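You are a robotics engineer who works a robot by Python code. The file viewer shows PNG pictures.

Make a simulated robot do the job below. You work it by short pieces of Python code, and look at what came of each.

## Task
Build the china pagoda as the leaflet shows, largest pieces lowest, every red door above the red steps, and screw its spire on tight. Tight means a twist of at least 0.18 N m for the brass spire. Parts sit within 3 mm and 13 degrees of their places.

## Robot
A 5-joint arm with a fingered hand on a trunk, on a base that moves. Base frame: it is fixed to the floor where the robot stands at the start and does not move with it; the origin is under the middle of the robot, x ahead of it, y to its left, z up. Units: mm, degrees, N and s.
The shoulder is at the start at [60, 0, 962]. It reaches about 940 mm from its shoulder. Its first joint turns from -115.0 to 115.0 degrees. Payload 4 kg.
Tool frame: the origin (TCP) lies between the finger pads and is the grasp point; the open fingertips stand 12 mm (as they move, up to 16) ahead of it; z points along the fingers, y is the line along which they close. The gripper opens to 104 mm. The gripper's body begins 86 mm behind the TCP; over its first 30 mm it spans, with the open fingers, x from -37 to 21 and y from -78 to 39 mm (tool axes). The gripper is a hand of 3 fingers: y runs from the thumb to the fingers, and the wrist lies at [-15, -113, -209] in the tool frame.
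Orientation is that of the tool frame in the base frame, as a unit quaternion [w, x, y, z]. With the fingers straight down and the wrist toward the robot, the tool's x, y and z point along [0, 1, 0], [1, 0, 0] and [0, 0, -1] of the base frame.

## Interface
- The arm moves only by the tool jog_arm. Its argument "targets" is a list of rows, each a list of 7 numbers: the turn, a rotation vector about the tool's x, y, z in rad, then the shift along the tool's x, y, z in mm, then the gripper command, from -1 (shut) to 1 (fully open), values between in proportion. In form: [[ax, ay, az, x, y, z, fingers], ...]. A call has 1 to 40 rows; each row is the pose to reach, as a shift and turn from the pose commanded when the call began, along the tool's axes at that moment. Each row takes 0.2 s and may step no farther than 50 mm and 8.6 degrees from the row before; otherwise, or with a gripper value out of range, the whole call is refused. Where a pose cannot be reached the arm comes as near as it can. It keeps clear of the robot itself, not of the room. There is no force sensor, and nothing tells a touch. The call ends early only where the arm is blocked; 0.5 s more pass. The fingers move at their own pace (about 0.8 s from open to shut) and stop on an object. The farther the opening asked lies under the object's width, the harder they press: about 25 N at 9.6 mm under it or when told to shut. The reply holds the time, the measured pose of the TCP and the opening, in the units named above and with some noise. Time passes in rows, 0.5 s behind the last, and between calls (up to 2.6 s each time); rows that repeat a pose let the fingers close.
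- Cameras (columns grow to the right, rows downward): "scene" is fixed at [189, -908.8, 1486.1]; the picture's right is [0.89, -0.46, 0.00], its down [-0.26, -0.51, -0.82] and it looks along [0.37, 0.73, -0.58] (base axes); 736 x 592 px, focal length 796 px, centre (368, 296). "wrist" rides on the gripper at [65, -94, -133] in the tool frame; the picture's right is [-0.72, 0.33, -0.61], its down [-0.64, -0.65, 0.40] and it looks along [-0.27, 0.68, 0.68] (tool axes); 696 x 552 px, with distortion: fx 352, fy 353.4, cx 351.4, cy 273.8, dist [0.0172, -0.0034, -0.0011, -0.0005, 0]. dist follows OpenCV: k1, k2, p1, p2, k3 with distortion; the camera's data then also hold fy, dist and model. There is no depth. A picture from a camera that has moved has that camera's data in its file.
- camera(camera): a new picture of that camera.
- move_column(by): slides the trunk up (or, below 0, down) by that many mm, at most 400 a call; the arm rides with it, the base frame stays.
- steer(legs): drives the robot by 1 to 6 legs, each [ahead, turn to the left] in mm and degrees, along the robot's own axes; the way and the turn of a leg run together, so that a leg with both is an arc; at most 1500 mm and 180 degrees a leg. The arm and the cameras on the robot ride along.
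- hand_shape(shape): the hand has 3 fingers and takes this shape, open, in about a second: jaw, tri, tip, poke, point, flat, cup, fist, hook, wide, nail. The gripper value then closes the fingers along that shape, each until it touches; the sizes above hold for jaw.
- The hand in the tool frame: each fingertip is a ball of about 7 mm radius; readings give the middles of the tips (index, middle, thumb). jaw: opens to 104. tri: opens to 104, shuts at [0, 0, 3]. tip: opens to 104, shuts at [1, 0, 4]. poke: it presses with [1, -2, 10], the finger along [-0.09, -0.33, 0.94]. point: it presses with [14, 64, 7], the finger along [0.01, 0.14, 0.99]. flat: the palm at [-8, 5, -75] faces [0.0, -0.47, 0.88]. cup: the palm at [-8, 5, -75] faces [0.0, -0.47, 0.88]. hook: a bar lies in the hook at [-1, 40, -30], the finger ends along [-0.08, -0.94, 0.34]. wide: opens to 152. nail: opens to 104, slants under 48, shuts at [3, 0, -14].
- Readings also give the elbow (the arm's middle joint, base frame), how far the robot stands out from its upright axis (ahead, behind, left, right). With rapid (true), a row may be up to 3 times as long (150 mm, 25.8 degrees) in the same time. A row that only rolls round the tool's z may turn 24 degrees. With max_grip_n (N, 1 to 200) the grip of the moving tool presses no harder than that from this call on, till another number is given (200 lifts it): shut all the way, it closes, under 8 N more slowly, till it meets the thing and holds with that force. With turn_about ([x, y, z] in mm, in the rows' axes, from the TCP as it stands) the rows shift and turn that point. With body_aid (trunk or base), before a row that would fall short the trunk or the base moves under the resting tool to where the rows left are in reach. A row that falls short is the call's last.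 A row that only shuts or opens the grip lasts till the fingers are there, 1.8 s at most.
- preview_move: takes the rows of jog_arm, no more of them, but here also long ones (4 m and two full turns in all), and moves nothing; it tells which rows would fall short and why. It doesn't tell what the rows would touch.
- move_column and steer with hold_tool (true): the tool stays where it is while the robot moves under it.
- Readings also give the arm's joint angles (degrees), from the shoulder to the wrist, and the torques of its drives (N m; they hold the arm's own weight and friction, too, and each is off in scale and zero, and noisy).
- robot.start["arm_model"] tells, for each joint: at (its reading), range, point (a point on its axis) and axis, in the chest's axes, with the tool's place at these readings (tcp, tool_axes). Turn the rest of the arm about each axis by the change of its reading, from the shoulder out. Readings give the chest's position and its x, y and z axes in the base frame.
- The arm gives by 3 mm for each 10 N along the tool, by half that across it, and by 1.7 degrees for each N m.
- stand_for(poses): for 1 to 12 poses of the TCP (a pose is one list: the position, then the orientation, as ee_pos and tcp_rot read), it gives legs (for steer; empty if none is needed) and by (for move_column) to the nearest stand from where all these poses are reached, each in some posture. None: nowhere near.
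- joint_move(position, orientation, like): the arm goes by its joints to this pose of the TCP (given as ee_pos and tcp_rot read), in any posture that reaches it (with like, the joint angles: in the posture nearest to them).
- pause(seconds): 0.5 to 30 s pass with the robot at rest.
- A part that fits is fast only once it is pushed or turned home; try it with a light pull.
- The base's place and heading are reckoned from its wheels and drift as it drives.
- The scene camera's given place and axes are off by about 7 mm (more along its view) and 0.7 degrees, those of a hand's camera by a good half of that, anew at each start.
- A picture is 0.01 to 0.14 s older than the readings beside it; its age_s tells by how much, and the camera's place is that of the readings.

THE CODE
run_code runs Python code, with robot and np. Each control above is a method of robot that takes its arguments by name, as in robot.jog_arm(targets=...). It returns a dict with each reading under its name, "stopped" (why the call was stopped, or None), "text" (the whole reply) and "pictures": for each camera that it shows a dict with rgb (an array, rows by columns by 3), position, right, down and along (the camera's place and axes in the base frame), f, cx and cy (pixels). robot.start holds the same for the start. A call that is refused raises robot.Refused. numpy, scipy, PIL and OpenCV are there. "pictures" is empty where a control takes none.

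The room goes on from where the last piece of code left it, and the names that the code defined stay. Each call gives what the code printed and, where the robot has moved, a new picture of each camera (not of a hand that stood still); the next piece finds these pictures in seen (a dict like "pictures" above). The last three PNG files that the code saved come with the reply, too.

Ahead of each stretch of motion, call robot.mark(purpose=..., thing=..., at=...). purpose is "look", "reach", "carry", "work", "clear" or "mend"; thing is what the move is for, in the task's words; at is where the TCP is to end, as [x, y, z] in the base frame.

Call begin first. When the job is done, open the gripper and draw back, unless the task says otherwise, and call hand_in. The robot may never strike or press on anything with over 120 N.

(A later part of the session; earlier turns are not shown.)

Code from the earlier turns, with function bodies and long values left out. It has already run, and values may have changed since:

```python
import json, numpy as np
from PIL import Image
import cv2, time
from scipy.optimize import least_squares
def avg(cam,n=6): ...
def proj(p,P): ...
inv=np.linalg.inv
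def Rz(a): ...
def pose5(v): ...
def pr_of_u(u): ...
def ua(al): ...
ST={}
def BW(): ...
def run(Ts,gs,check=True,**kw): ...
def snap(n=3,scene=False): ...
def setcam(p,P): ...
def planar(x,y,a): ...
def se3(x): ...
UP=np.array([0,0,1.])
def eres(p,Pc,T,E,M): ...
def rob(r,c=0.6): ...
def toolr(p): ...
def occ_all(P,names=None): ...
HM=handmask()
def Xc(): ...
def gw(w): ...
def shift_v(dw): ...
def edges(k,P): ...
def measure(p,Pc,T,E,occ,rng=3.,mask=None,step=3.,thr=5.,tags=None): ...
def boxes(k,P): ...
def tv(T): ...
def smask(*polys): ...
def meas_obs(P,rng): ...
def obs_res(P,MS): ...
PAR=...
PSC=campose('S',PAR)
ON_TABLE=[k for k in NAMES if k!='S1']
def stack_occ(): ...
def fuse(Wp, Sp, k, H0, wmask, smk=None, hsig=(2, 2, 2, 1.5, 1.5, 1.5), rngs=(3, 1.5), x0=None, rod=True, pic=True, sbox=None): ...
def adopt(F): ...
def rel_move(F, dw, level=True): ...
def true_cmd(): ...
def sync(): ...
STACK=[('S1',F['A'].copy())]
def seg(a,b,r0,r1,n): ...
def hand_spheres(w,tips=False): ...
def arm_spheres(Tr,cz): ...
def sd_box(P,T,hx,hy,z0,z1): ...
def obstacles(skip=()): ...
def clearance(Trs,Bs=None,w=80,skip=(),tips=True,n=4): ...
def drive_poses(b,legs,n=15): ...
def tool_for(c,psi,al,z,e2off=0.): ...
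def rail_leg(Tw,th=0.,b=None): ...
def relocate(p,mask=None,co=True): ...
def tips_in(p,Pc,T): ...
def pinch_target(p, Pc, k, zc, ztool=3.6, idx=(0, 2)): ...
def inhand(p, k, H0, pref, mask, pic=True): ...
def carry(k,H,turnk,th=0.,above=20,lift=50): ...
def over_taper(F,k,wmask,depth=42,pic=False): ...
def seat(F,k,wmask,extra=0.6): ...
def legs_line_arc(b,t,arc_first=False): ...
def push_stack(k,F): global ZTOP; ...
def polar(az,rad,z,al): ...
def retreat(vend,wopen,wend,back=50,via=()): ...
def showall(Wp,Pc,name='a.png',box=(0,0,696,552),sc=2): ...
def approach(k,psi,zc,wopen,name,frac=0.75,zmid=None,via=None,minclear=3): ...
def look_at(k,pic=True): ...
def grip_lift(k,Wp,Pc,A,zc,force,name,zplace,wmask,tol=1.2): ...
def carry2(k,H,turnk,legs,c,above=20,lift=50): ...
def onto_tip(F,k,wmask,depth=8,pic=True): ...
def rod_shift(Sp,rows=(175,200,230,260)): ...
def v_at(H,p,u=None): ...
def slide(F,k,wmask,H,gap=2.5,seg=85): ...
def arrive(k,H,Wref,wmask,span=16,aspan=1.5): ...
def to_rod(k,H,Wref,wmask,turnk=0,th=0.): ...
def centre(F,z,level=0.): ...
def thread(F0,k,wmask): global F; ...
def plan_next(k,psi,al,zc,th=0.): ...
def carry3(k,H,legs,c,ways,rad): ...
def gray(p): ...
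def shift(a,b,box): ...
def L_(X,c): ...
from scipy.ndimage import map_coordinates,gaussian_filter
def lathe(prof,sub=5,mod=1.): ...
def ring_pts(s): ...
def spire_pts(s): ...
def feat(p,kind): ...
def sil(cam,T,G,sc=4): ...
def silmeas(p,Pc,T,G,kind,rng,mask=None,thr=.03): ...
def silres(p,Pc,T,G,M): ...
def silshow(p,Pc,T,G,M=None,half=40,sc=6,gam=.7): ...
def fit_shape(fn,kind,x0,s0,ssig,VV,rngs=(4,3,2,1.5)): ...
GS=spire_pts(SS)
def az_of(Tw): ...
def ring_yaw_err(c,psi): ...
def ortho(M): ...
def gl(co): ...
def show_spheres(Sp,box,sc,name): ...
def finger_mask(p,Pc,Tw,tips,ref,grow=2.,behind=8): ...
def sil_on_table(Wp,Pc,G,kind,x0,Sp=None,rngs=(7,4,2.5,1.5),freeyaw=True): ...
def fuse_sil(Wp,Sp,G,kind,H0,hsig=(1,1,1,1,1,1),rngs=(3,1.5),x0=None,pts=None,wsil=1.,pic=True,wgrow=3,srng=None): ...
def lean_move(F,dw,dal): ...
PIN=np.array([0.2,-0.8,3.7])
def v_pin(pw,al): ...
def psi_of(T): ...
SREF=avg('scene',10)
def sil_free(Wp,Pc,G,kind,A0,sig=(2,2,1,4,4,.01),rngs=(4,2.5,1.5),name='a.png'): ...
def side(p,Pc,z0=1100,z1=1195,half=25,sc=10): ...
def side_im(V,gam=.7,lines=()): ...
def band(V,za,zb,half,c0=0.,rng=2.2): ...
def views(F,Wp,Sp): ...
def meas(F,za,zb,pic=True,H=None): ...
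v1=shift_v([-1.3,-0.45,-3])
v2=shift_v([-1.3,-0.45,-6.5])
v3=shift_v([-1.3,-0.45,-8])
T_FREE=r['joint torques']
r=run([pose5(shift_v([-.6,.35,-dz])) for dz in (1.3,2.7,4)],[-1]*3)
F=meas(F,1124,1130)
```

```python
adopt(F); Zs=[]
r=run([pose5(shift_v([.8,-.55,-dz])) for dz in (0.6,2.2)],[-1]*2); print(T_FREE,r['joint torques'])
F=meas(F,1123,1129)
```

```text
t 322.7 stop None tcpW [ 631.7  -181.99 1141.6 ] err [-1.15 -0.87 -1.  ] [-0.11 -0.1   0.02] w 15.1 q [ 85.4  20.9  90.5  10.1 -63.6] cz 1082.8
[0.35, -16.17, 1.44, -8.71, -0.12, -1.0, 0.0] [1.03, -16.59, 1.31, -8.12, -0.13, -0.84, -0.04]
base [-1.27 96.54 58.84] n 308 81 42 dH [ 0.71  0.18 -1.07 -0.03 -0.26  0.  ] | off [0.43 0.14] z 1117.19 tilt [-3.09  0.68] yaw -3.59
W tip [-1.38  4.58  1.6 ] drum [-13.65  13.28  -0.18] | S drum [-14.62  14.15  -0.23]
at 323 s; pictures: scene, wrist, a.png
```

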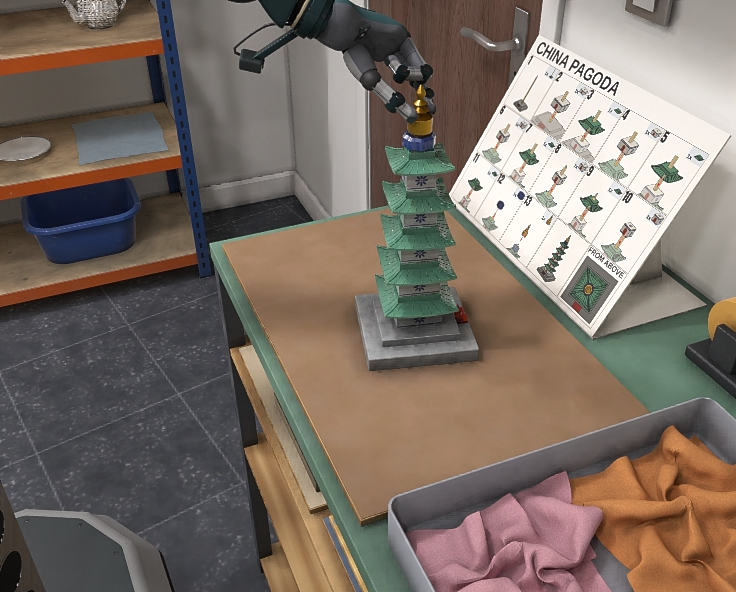

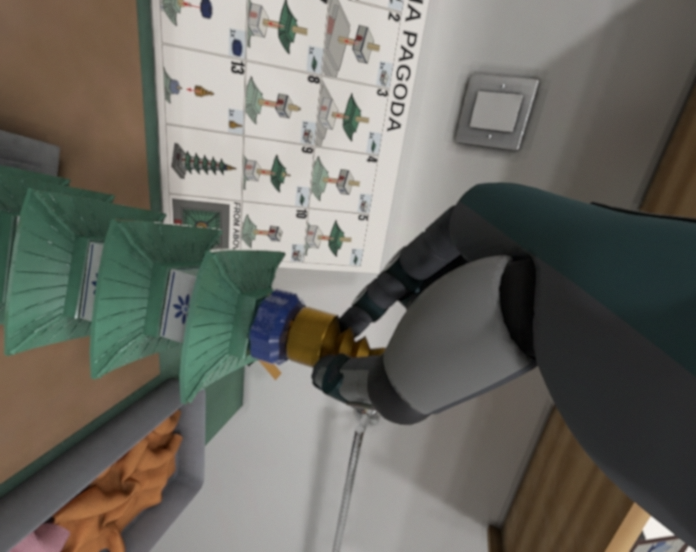

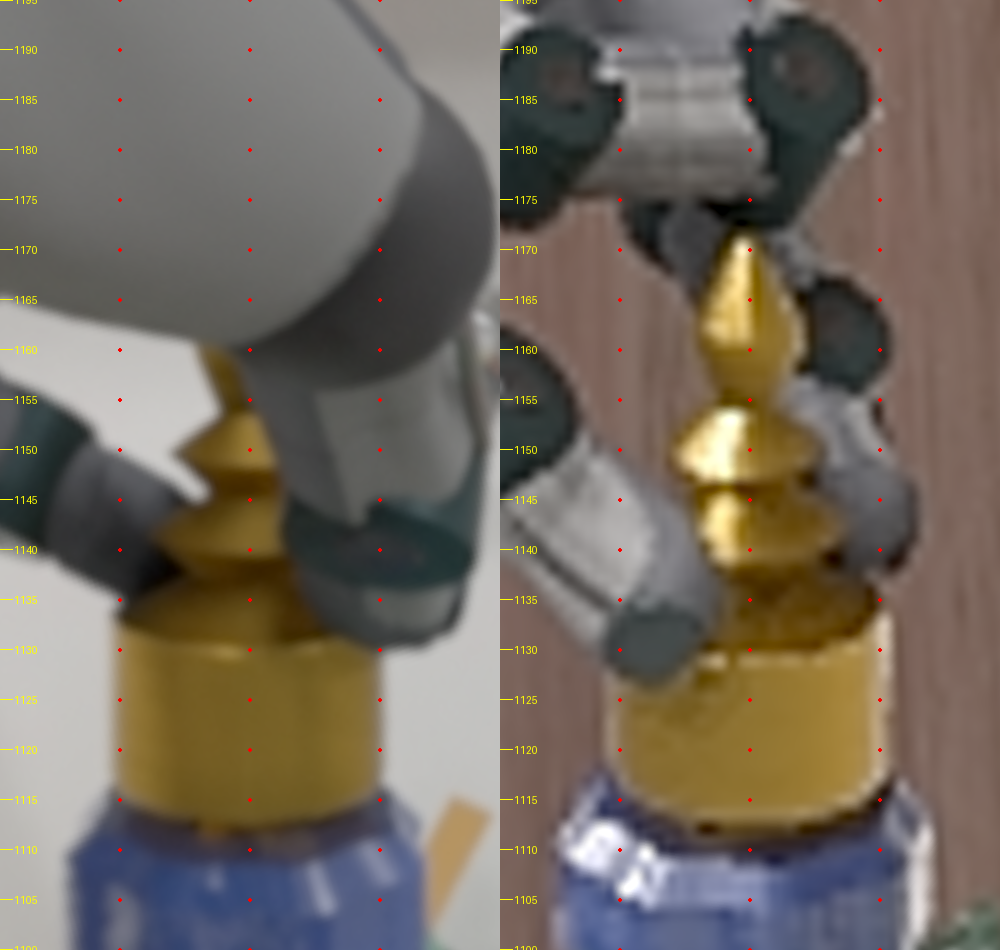

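```python
def top_z(Sp):
    V=side(Sp,PSC); I=V['im']; y=(I[...,0]+I[...,1])/2-I[...,2]; m=(y>45)&(I[...,1]>.72*I[...,0])
    w=m[:,150:350].sum(1)/10; z=V['z']; j=np.argmax((w>4)&(z<1192)); cols=np.where(m[j+60,150:350])[0]
    return round(z[j],1),round(V['s'][150:350][cols].mean(),2)
def rim_z(Sp):
    # height of the drum's bright upper edge, seen from the scene camera
    V=side(Sp,PSC); P=V['im'][:,270:310].mean((1,2)); z=V['z']; g=np.gradient(gaussian_filter(P,2)); m=(z>1120)&(z<1140); j=np.where(m)[0][g[m].argmax()]; w=g[j-8:j+9].clip(0)**2
    return round((z[j-8:j+9]*w).sum()/w.sum(),2)
print(top_z(F['S']),rim_z(F['S']))
ST['D']=planar(1.2,100.2,58.42)@inv(ST['B'])
r=run([pose5(shift_v([0,0,-dz])) for dz in (1,2)],[-1]*2); print(T_FREE,r['joint torques'])
F=meas(F,1121,1127); print(top_z(F['S']),rim_z(F['S']))
```

```text
(np.float64(1167.6), np.float64(-0.39)) 1129.63
t 323.2 stop None tcpW [ 631.97 -182.72 1141.9 ] err [-1.38 -1.07  1.3 ] [-0.05 -0.28  0.07] w 15.0 q [ 85.4  20.9  90.7   9.8 -63.6] cz 1082.9
[0.35, -16.17, 1.44, -8.71, -0.12, -1.0, 0.0] [1.97, -14.08, 1.29, -6.05, -0.13, -0.12, 0.0]
base [  1.86 102.12  58.32] n 280 94 41 dH [-0.68  0.55  0.23  0.92  2.18  0.  ] | off [0.64 0.03] z 1117.57 tilt [-1.4  -1.17] yaw -4.18
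W tip [-1.01  4.33  1.66] drum [-13.64  13.21  -0.21] | S drum [-14.57  13.93  -0.32]
(np.float64(1167.6), np.float64(-0.49)) 1129.63
at 323 s; pictures: scene, wrist, a.png
```

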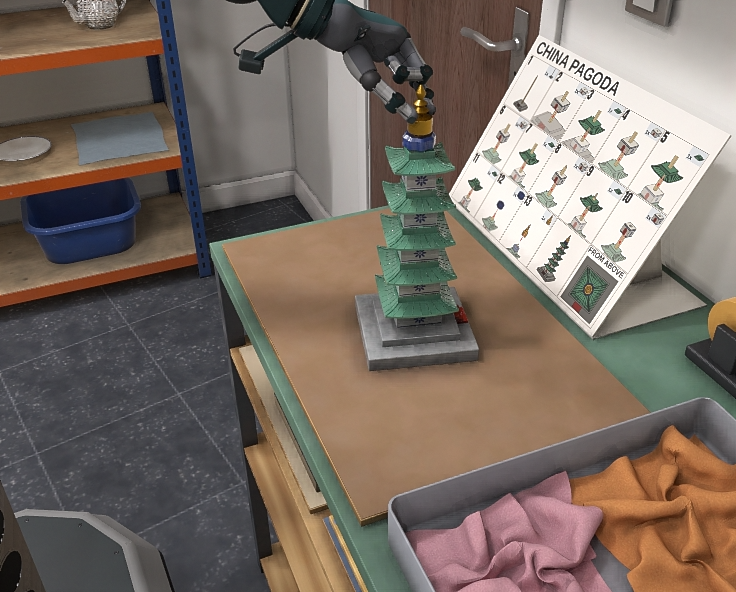

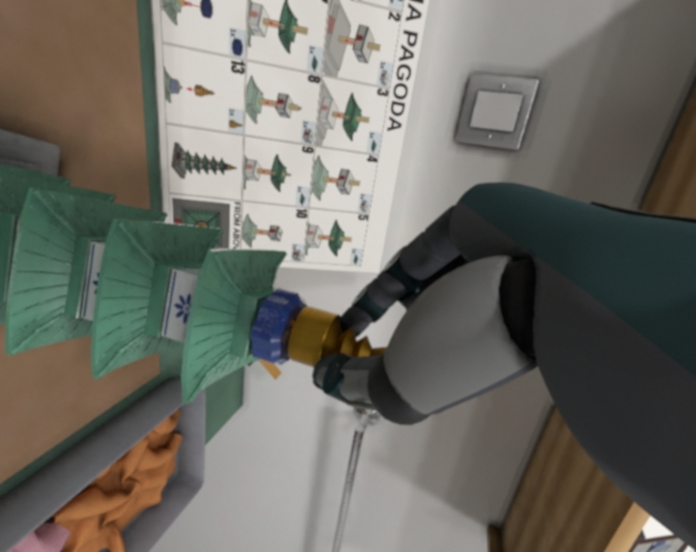

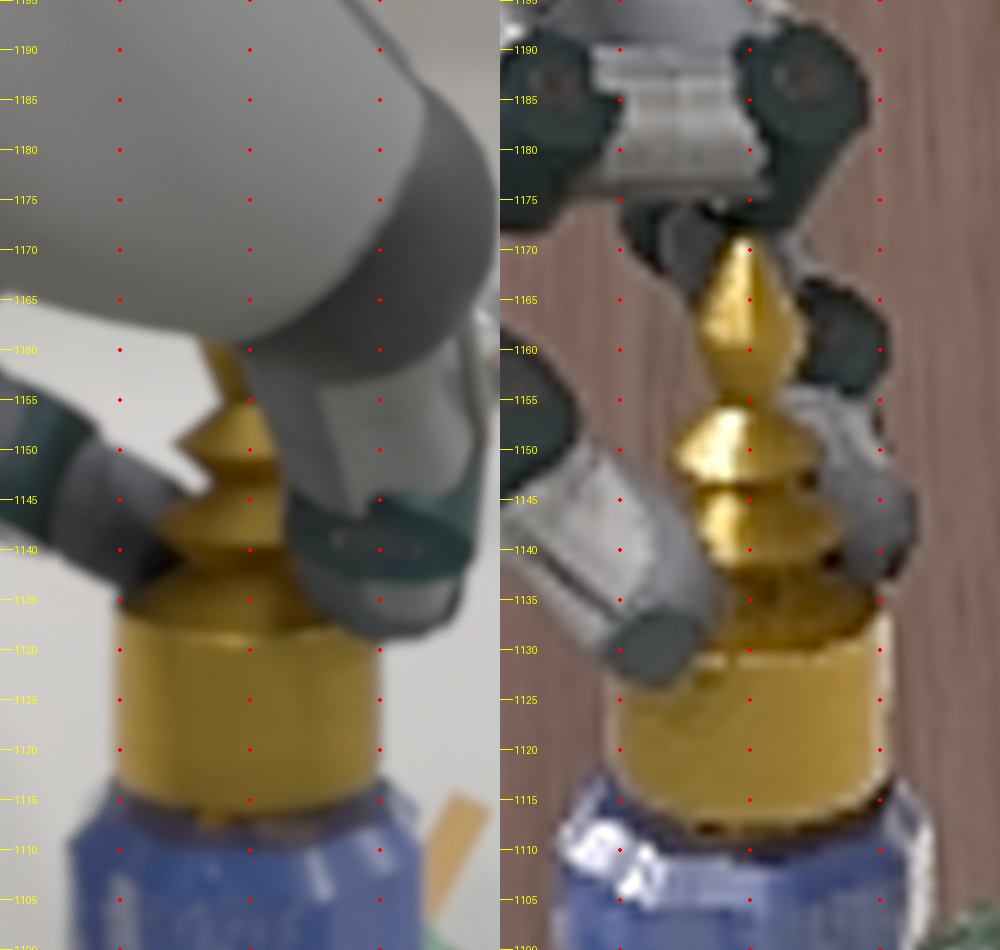

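```python
AX=(inv(planar(1.2,100.2,58.42))@np.r_[PAR['base'][:2],0,1])[:2]
def pin_of(T): return (T@np.r_[PIN,1])[:3]
def al_of(T): u=T[:3,:3].T@UP; return np.degrees(np.arctan2(u[0],-u[2]))
def psi_r(T): return np.degrees(np.arctan2(T[1,1],T[0,1]))
def T_pin(al,z,off=(0,0),ax=None):
    ax=AXC if ax is None else ax; v=np.r_[ax,z,pr_of_u(ua(al))]
    for i in range(5):
        T=pose5(v); p=np.r_[ax+Rz(psi_r(T))[:2,:2]@off,z]; v[:3]+=p-pin_of(T)
    return pose5(v)
def alphas(a0,a1,step=7.,acc=1.5):
    a=np.linspace(a0,a1,200); s_=np.sin(np.radians(a)); rate=np.sqrt(1+(1.327*np.cos(np.radians(a))/(1+(1.327*s_)**2))**2)*1.03
    S=np.r_[0,np.cumsum(rate[1:]*np.abs(np.diff(a)))]/step; n=int(np.ceil(S[-1]+acc)); k=np.arange(1,n+1); w=np.minimum(1,np.minimum(k,n+1-k)/(acc+1)); fr=np.cumsum(w)/w.sum()
    return np.interp(fr*S[-1],S,a),fr
C=ST['cmd']; p0=pin_of(C); print('cmd pinch',p0,'axis',AX,'al',al_of(C),'off',Rz(-psi_r(C))[:2,:2]@(p0[:2]-AX))
E=np.array([(inv(l_)@np.eye(4))[0,0] for l_ in [np.eye(4)]])
Hs=F['H']; pm=(inv(Hs)@np.r_[PIN,1])[:3]; print('pinch in spire',pm, 'in e1,e2',(Hs[:3,:3]@np.r_[pm[:2],0])@np.array([[0,1,0],[np.cos(np.radians(-50)),0,np.sin(np.radians(-50))]]).T)
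print(true_cmd()[0][:3,3]-C[:3,3])
```

```text
cmd pinch [  88.1  -686.19 1138.07] axis [  88.07 -684.43] al -49.664649720535266 off [ 1.15 -1.33]
pinch in spire [ 2.11 -0.52 21.94] in e1,e2 [ 1.21 -1.81]
[-0.62 -1.45  0.25]
at 323 s; pictures: scene, wrist
```

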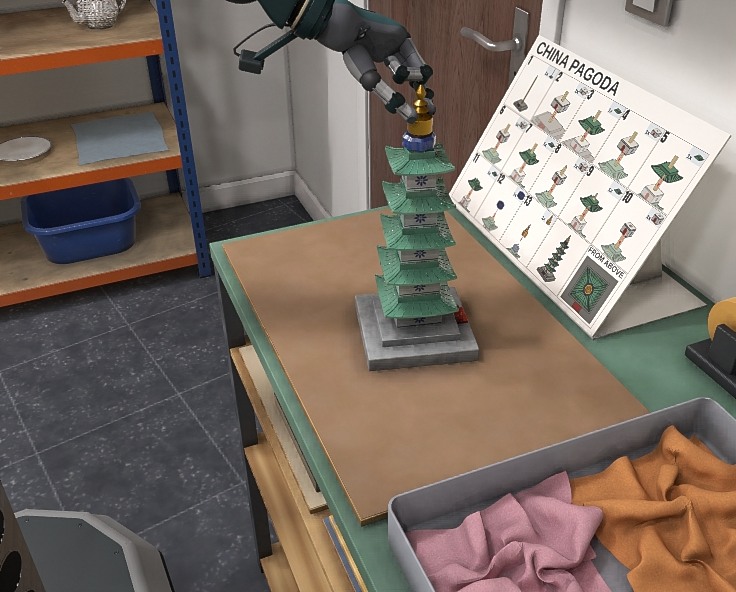

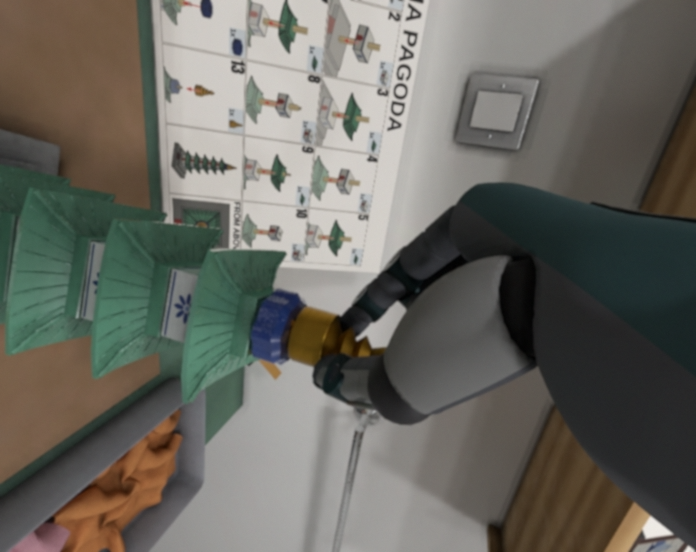

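```python
AXC=AX+[0.1,0.]; OFF=np.array([1.15,-1.4]); ZP=1138.6
als,fr=alphas(al_of(ST['cmd']),-5,step=6)
Ts=[T_pin(a,ZP,OFF) for a in als]; print(len(Ts),psi_of(ST['cmd']),psi_of(Ts[-1]))
robot.mark(purpose='work',thing='brass spire',at=[630,-183,1142])
r=run(Ts,[-1]*len(Ts),max_grip_n=6); print(r['joint torques'],r['fingertips'])
def peek():
    Wp=snap(4); Sp=avg('scene',8); VS=side(Sp,PSC,half=40); VW=side(Wp,BW()@toolr(Wp)@Xc())
    Image.fromarray(np.hstack([side_im(VW),side_im(VS)])).save('a.png'); print('top',top_z(Sp),'rim',rim_z(Sp)); SH_.append((ST['r']['t'],al_of(ST['cmd']),Wp,Sp)); return Wp,Sp
SH_=[(323,-49.7,F['W'],F['S'])]
Wp,Sp=peek()
```

```text
12 18.670009360230576 -23.530299975422547
t 325.9 stop None tcpW [ 633.51 -185.32 1143.5 ] err [ 0.63 -1.93  1.2 ] [-0.29  0.03  0.1 ] w 14.6 q [88.6 33.5 61.2 47.9 -8.2] cz 1082.8
[1.19, -17.39, 1.49, -7.48, -0.18, -0.4, -0.05] [[1.4, 12.0, 3.9], [-8.4, -3.1, -57.9], [1.0, -17.4, 3.0]]
code145:4: RuntimeWarning: Mean of empty slice.
  return round(z[j],1),round(V['s'][150:350][cols].mean(),2)
numpy/_core/_methods.py:144: RuntimeWarning: invalid value encountered in scalar divide
  ret = ret.dtype.type(ret / rcount)
top (np.float64(1165.4), np.float64(nan)) rim 1129.58
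at 326 s; pictures: scene, wrist, a.png
```

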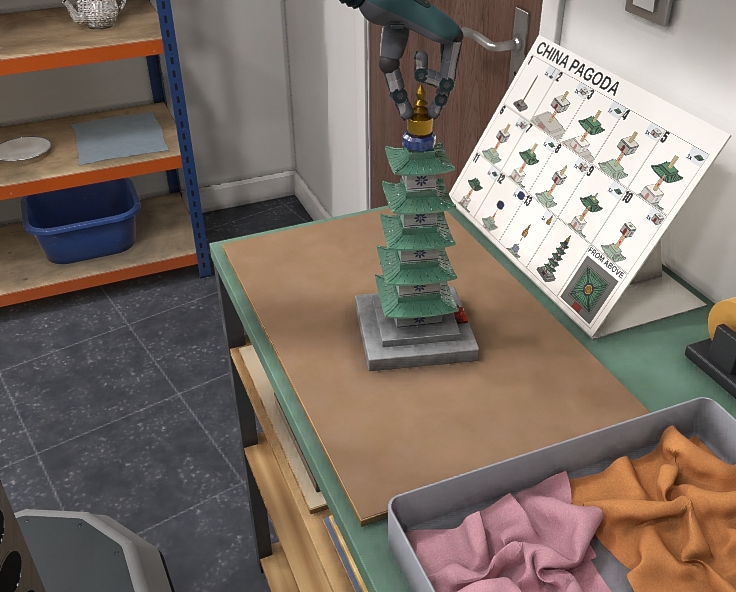

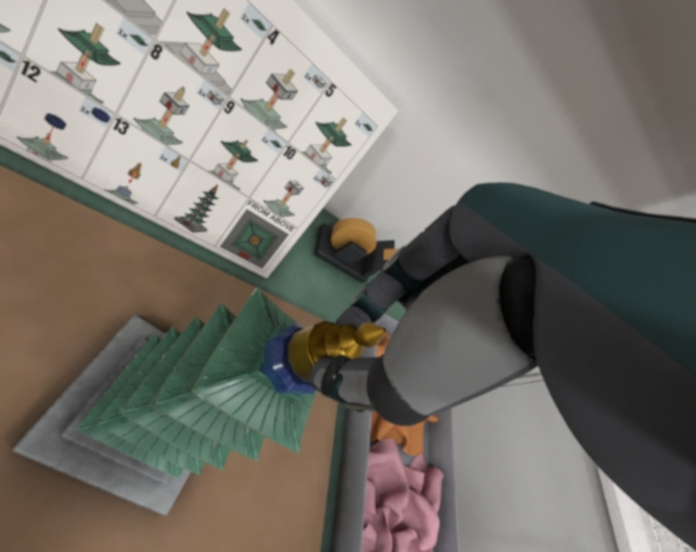

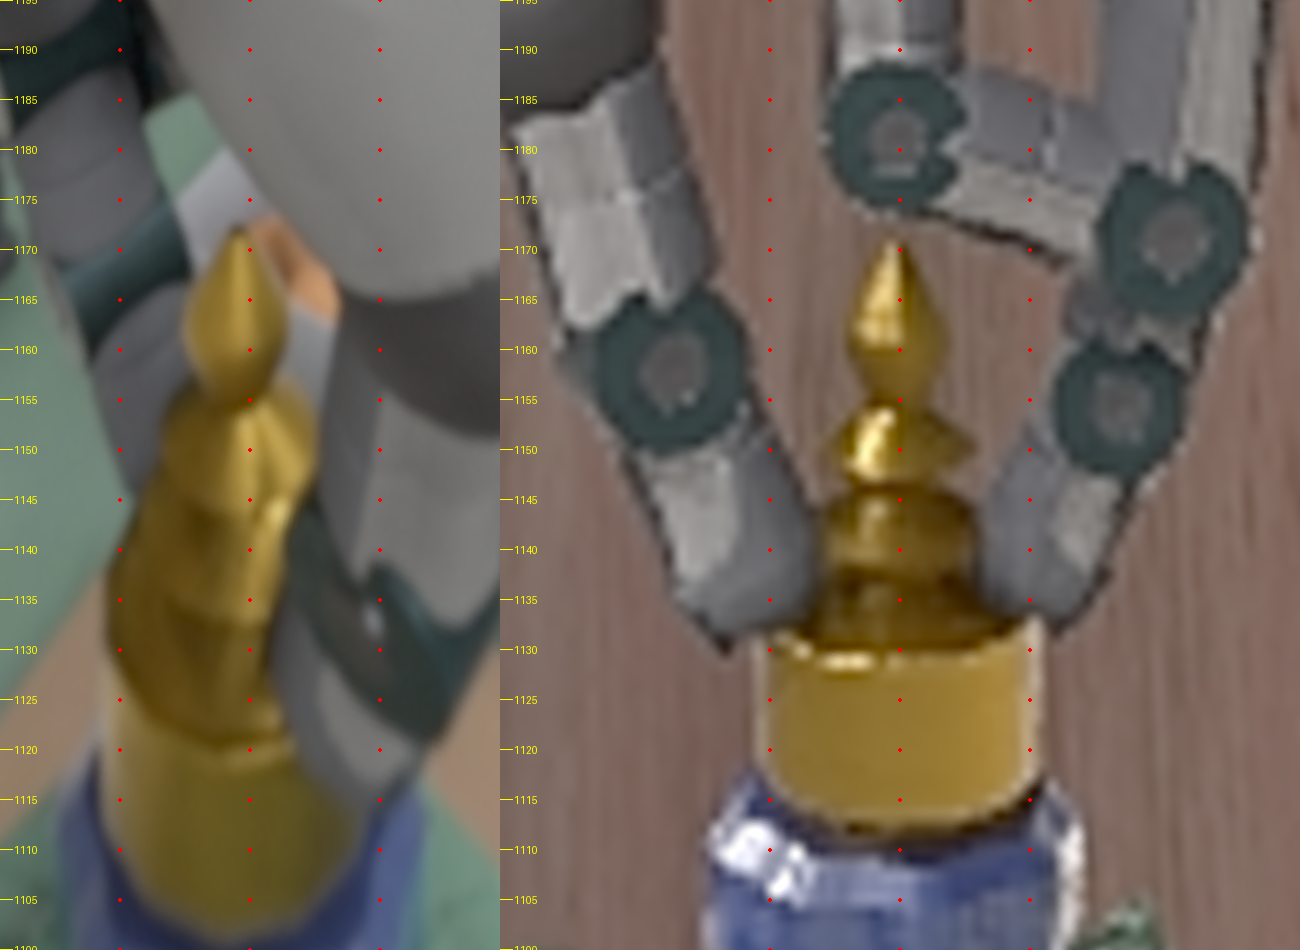

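```python
als,fr=alphas(al_of(ST['cmd']),58,step=7)
Ts=[T_pin(a,ZP-0.2*f,OFF*(1-.4*f)) for a,f in zip(als,fr)]; print(len(Ts),psi_of(ST['cmd']),psi_of(Ts[-1])); clearance(Ts,w=16,skip=('spire','ring'))
r=run(Ts,[-1]*len(Ts)); print(r['joint torques'],r['fingertips'])
Wp,Sp=peek()
```

```text
15 -23.538045696380458 -81.12400406533762
clear [('rod', 2.8, 11, 39), ('R5', 23.4, 14, 47), ('S5', 43.6, 14, 47), ('R4', 70.0, 14, 47)] reach 634
t 329.2 stop None tcpW [ 626.6  -186.89 1141.3 ] err [-1.16 -1.05  1.11] [ 0.05 -0.13 -0.04] w 14.6 q [ 91.2  18.9 102.2  -6.1  69.1] cz 1082.8
[-0.2, -13.29, 1.31, -5.99, -0.13, -0.26, -0.05] [[0.6, 13.2, 4.3], [-8.4, -3.1, -57.9], [0.4, -16.9, 2.5]]
top (np.float64(1166.6), np.float64(-0.37)) rim 1128.84
at 329 s; pictures: scene, wrist, a.png
```

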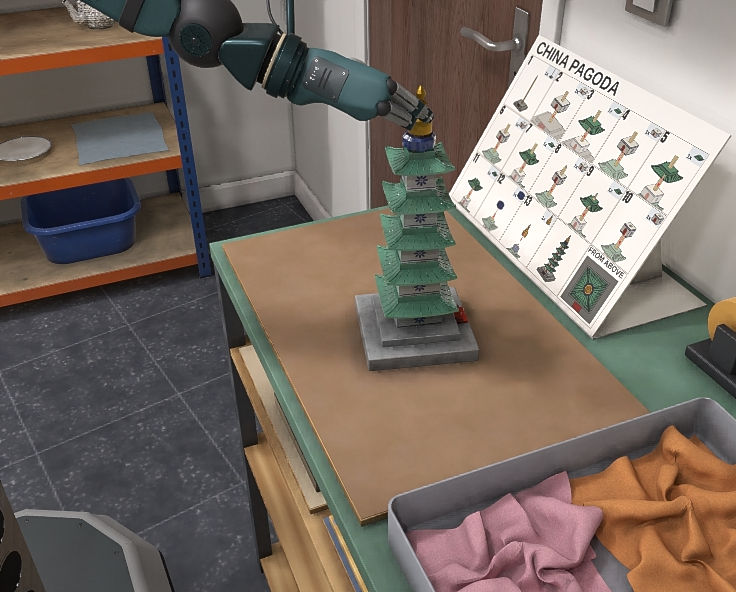

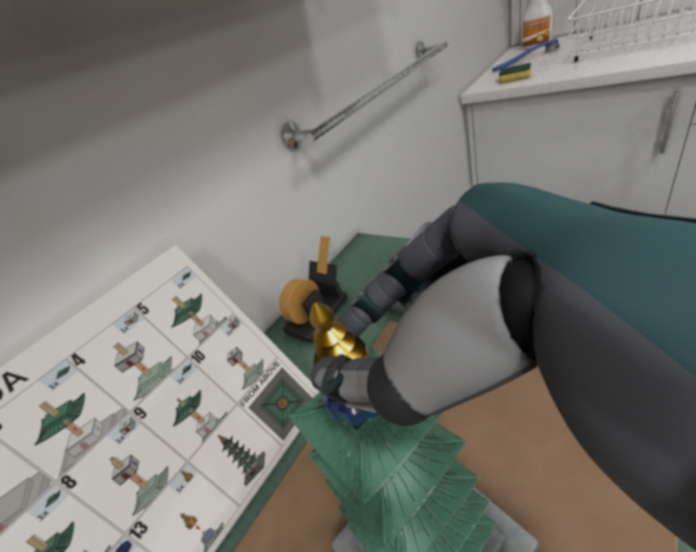

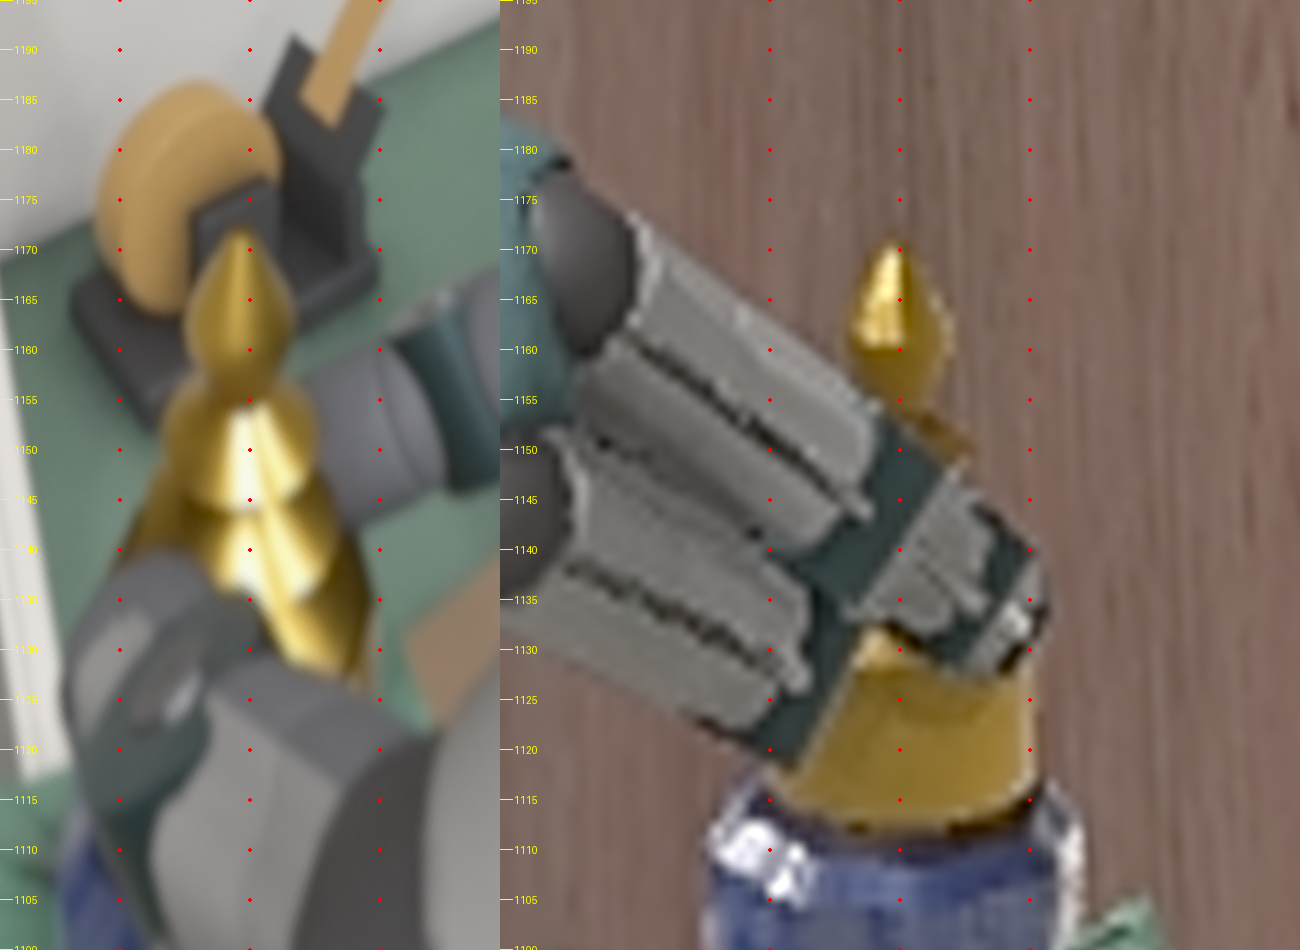

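```python
def marks(Sp):
    V=side(Sp,PSC); I=V['im']; z=V['z']; Y=(I[...,0]+I[...,1])/2-I[...,2]; out=[]
    # lower edge: yellow ends
    P=Y[:,230:320].mean(1); top=P[(z>1116)&(z<1119)].mean(); lo=P[(z>1106)&(z<1109)].mean(); m=(z>1107)&(z<1118); out.append(1118-np.clip((P[m]-lo)/(top-lo),0,1).sum()/10)
    # bud: centre of its yellow area
    m=(z>1152)&(z<1176); W_=np.clip((I[...,1]-I[...,2]-22)/25,0,1)[:,170:330]; w=W_.sum(1)/10; wm=gaussian_filter(w,5)
    j=np.where(m)[0]; up=j[(wm[j]>wm[j].max()*0+2.5).argmax()]; area=np.cumsum(w[j])/10; out.append(np.interp(25,area,z[j]))
    return np.round(out,2)
for t,a,W_,S_ in SH_: print(t,round(a),marks(S_))
Image.fromarray(np.hstack([side_im(side(S_,PSC,z0=1100,z1=1180,half=20)) for t,a,W_,S_ in SH_]+[side_im(side(SREF,PSC,z0=1100,z1=1180,half=20))])).save('a.png')
```

```text
323 -50 [1111.37 1165.5 ]
325.9 -5 [1111.4  1164.55]
329.2 58 [1111.47 1165.43]
at 329 s; pictures: a.png
```

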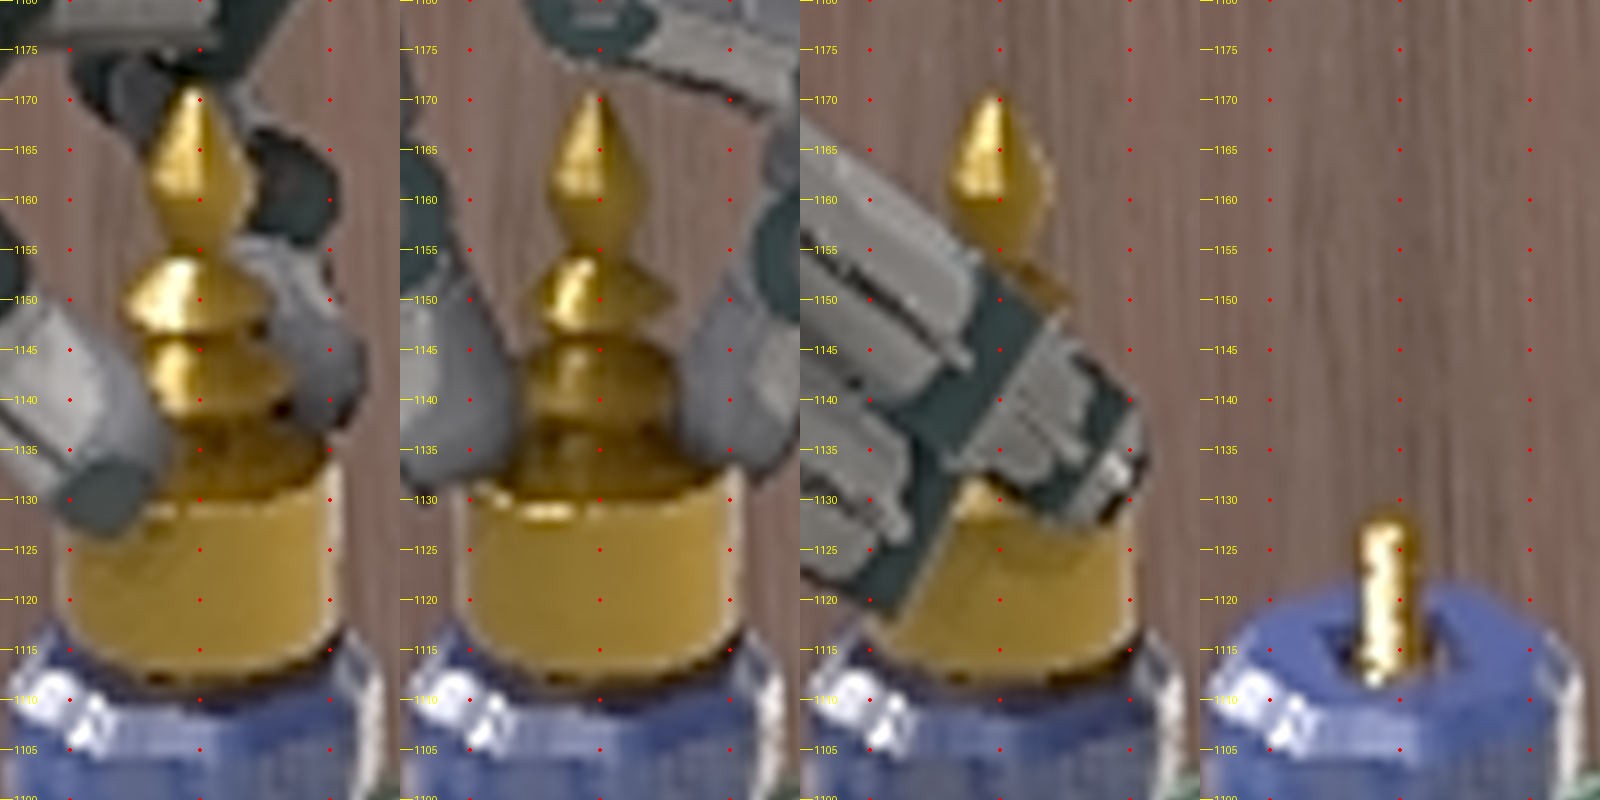

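```python
OFF=np.array([0.6,0.]); WO=27
def back_rows(a1,zp,lift=8.5):
    a0=al_of(ST['cmd']); z0=pin_of(ST['cmd'])[2]; als,fr=alphas(a0,a1,step=8.2,acc=1.2)
    up=lambda a:lift*np.clip(min((a0-a)/18,(a-a1)/16),0,1)
    Ts=[T_pin(a0,z0+.7,OFF)]+[T_pin(a,z0+.7+(zp-z0-.7)*f+up(a),OFF) for a,f in zip(als,fr)]
    return Ts,[gw(WO)]*len(Ts)
def go_back(a1,zp):
    Ts,gs=back_rows(a1,zp); robot.mark(purpose='reach',thing='brass spire',at=[630,-183,round(zp+2)]); r=run(Ts,gs); print(len(Ts),r['joint torques'],r['fingertips']); return r
r=go_back(-55,1139.0); Wp,Sp=peek(); print(marks(Sp))
def ring_frame(Wp,sc=16):
    # side view from the wrist camera, tied to the ring and top roof by the stack's edges
    X=Xc(); Tr=toolr(Wp); x=np.r_[1.2,100.2,58.42,np.zeros(6)]; fixed=[(T,edges(n,PAR)) for n,T in STACK if n in('R5','S5','R4','R3')]; occ=occ_all(PAR,ON_TABLE)+stack_occ()
    tool=lambda x:planar(*x[:3])@Tr@se3(x[3:9]); m=HM.copy(); m[270:380,245:420]=True
    for rng in (4,2.5,1.5):
        FM=[(T,E_,measure(Wp,tool(x)@X,T,E_,occ,rng=rng,mask=m)) for T,E_ in fixed]; FM=[f for f in FM if len(f[2])]
        x=least_squares(lambda x:np.concatenate([rob(eres(Wp,tool(x)@X,T,E_,M))/.8 for T,E_,M in FM]+[x[3:9]/[1,1,1,.2,.2,.2],(x[:3]-[1.2,100.2,58.42])/[1,1,.1]]),x).x
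    return side(Wp,tool(x)@X,z0=1102,z1=1150,half=22,sc=sc),tool(x)
RF=[ring_frame(SH_[0][2]),ring_frame(Wp)]
Image.fromarray(np.hstack([side_im(V,gam=.6) for V,_ in RF])).save('b.png')
```

```text
t 334.1 stop None tcpW [ 629.79 -180.88 1142.2 ] err [-1.14  0.47  0.91] [ 0.11  0.17 -0.14] w 27.0 q [ 85.2  19.8  95.    2.6 -67.2] cz 1082.8
22 [-0.11, -15.93, 1.43, -8.37, -0.15, -0.78, 0.06] [[-0.6, 20.8, 3.9], [-8.9, -3.5, -46.7], [-0.6, -21.6, 2.6]]
top (np.float64(1168.6), np.float64(-0.91)) rim 1129.39
[1111.37 1165.41]
at 334 s; pictures: scene, wrist, a.png, b.png
```

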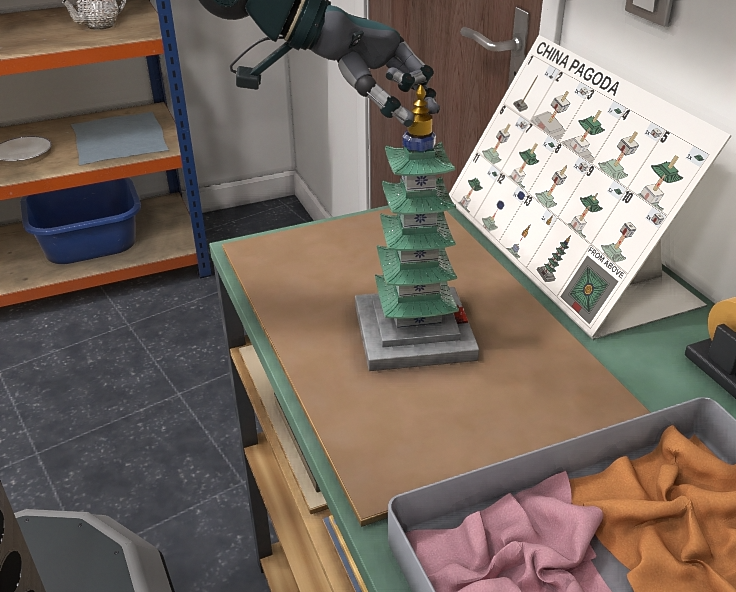

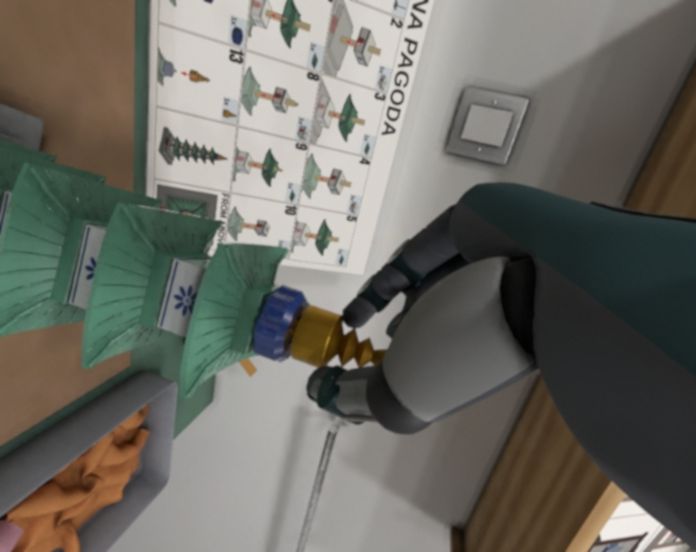

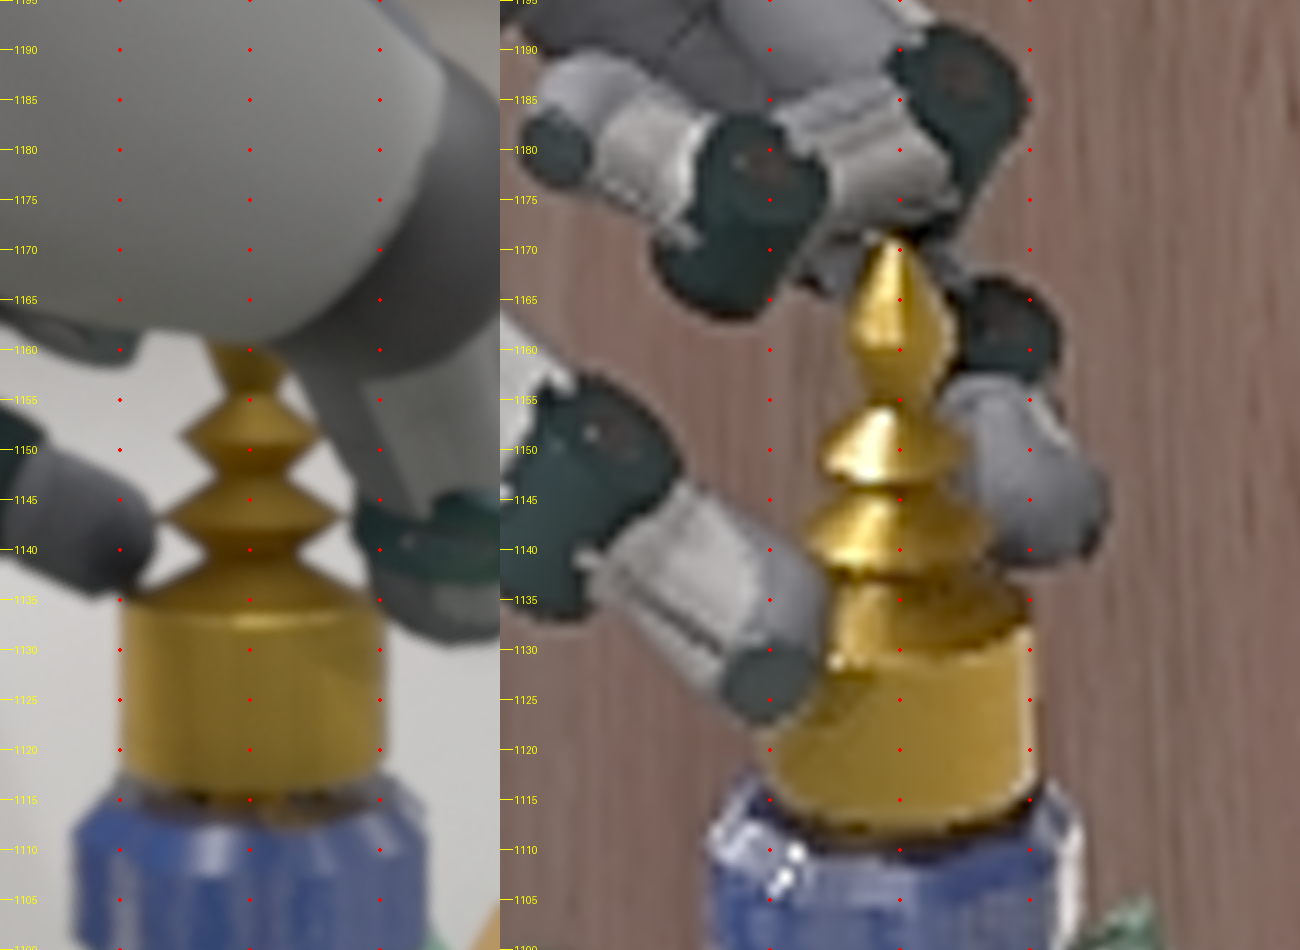

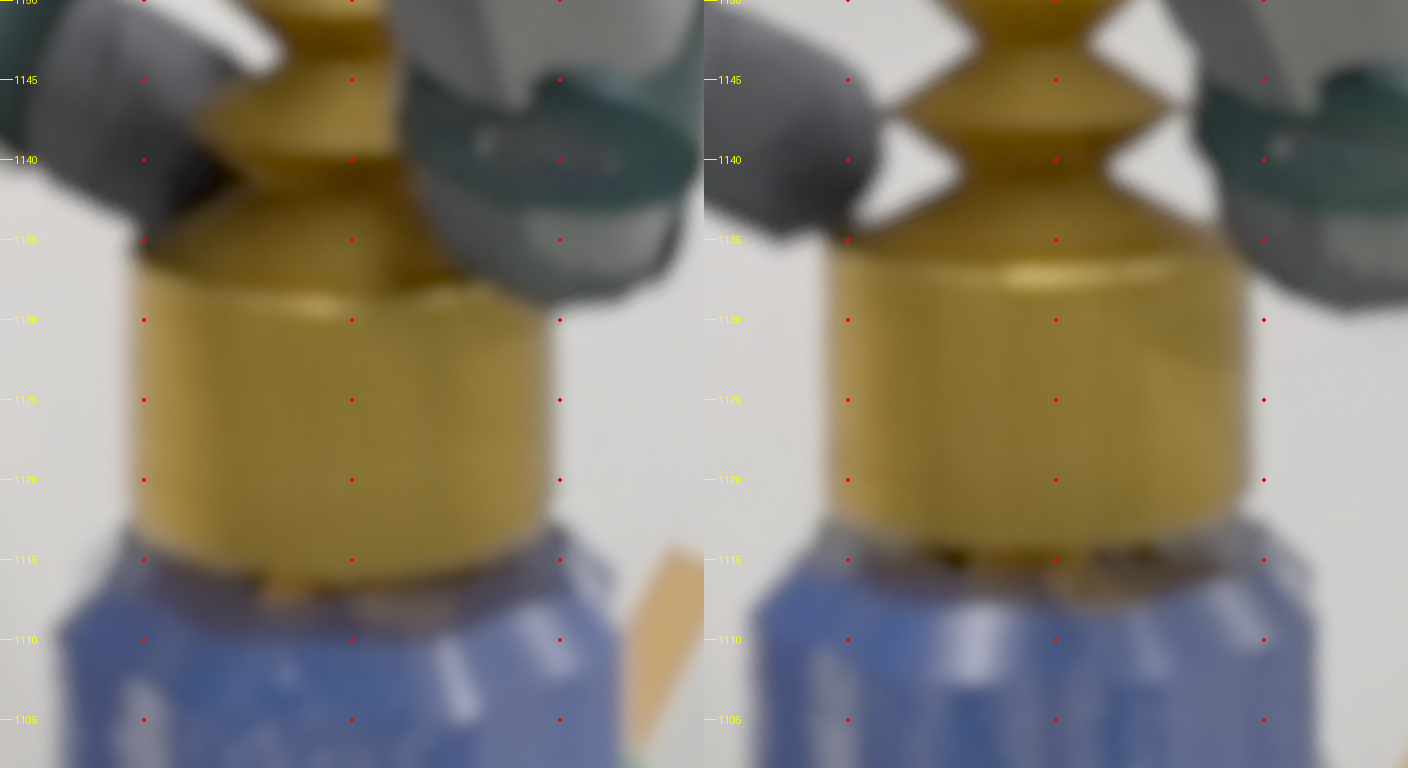

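```python
def stroke(a1,z0,z1,force=8,step=8.2,ncl=3):
    a0=al_of(ST['cmd']); als,fr=alphas(a0,a1,step=step,acc=1.5); T0=T_pin(a0,z0,OFF)
    Ts=[T0]*ncl+[T_pin(a,z0+(z1-z0)*f,OFF) for a,f in zip(als,fr)]
    robot.mark(purpose='work',thing='brass spire',at=[630,-183,round(z1+2)]); r=run(Ts,[-1]*len(Ts),max_grip_n=force); print(len(Ts),'turn',round(psi_of(Ts[-1])-psi_of(T0),1),r['joint torques'],r['fingertips']); return r
def gap_view(Wp,ref):
    # register on the ring and top roof, then find how far the spire has moved
    G0=gray(ref); G1=gray(Wp); out=[]
    for box in ((205,270,285,365),(300,305,338,372)):
        m=np.zeros(G0.shape,np.uint8); m[box[1]:box[3],box[0]:box[2]]=1
        if box[0]==300: m[:]=0; cv2.fillPoly(m,[np.array([[296,300],[338,308],[342,330],[376,340],[374,364],[330,366],[300,364],[292,335]])],1)
        M=np.eye(2,3,dtype=np.float32); cc,M=cv2.findTransformECC(G1,G0,M,cv2.MOTION_TRANSLATION,(3,200,1e-6),m,1); out.append(-M[:,2])
    d=out[1]-out[0]; cam=setcam(ref,BW()@toolr(ref)@Xc()); u=np.diff(proj(cam,np.array([[*PAR['base'][:2],1125],[*PAR['base'][:2],1126]])),axis=0)[0]
    print('ring px',out[0].round(2),'spire px',out[1].round(2),'dz',round(d@u/(u@u),2),'side',round((d[1]*u[0]-d[0]*u[1])/(u@u),2)); return d@u/(u@u)
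WREF=Wp
r=stroke(57,1139.2,1138.9); Wp,Sp=peek()
r=go_back(-55,1138.8); Wp,Sp=peek(); print(marks(Sp)); gap_view(Wp,WREF)
RF.append(ring_frame(Wp)); Image.fromarray(np.hstack([side_im(V,gam=.6) for V,_ in RF[-2:]])).save('b.png')
```

```text
t 339.6 stop None tcpW [ 629.2  -186.95 1142.5 ] err [-0.57 -2.27  1.75] [ 0.12 -0.   -0.11] w 13.5 q [ 91.1  19.  101.4  -4.6  68.5] cz 1082.8
24 turn -101.4 [0.04, -14.81, 1.41, -6.1, -0.14, -0.27, -0.12] [[1.1, 13.4, 4.3], [-7.8, -3.0, -57.9], [1.2, -15.8, 3.2]]
top (np.float64(1166.4), np.float64(-0.89)) rim 1130.45
t 345.1 stop None tcpW [ 631.19 -180.87 1140.8 ] err [-0.5  -0.86 -0.29] [ 0.09  0.04 -0.06] w 28.4 q [ 85.2  19.7  95.2   2.6 -67.1] cz 1082.8
22 [0.0, -15.91, 1.47, -8.56, -0.12, -0.76, -0.02] [[0.0, 21.7, 4.1], [-9.3, -4.0, -46.7], [-0.2, -22.5, 2.5]]
top (np.float64(1168.4), np.float64(-1.04)) rim 1129.19
[1111.26 1165.22]
ring px [1.15 1.78] spire px [0.51 1.45] dz -0.36 side -0.05
at 345 s; pictures: scene, wrist, a.png, b.png
```

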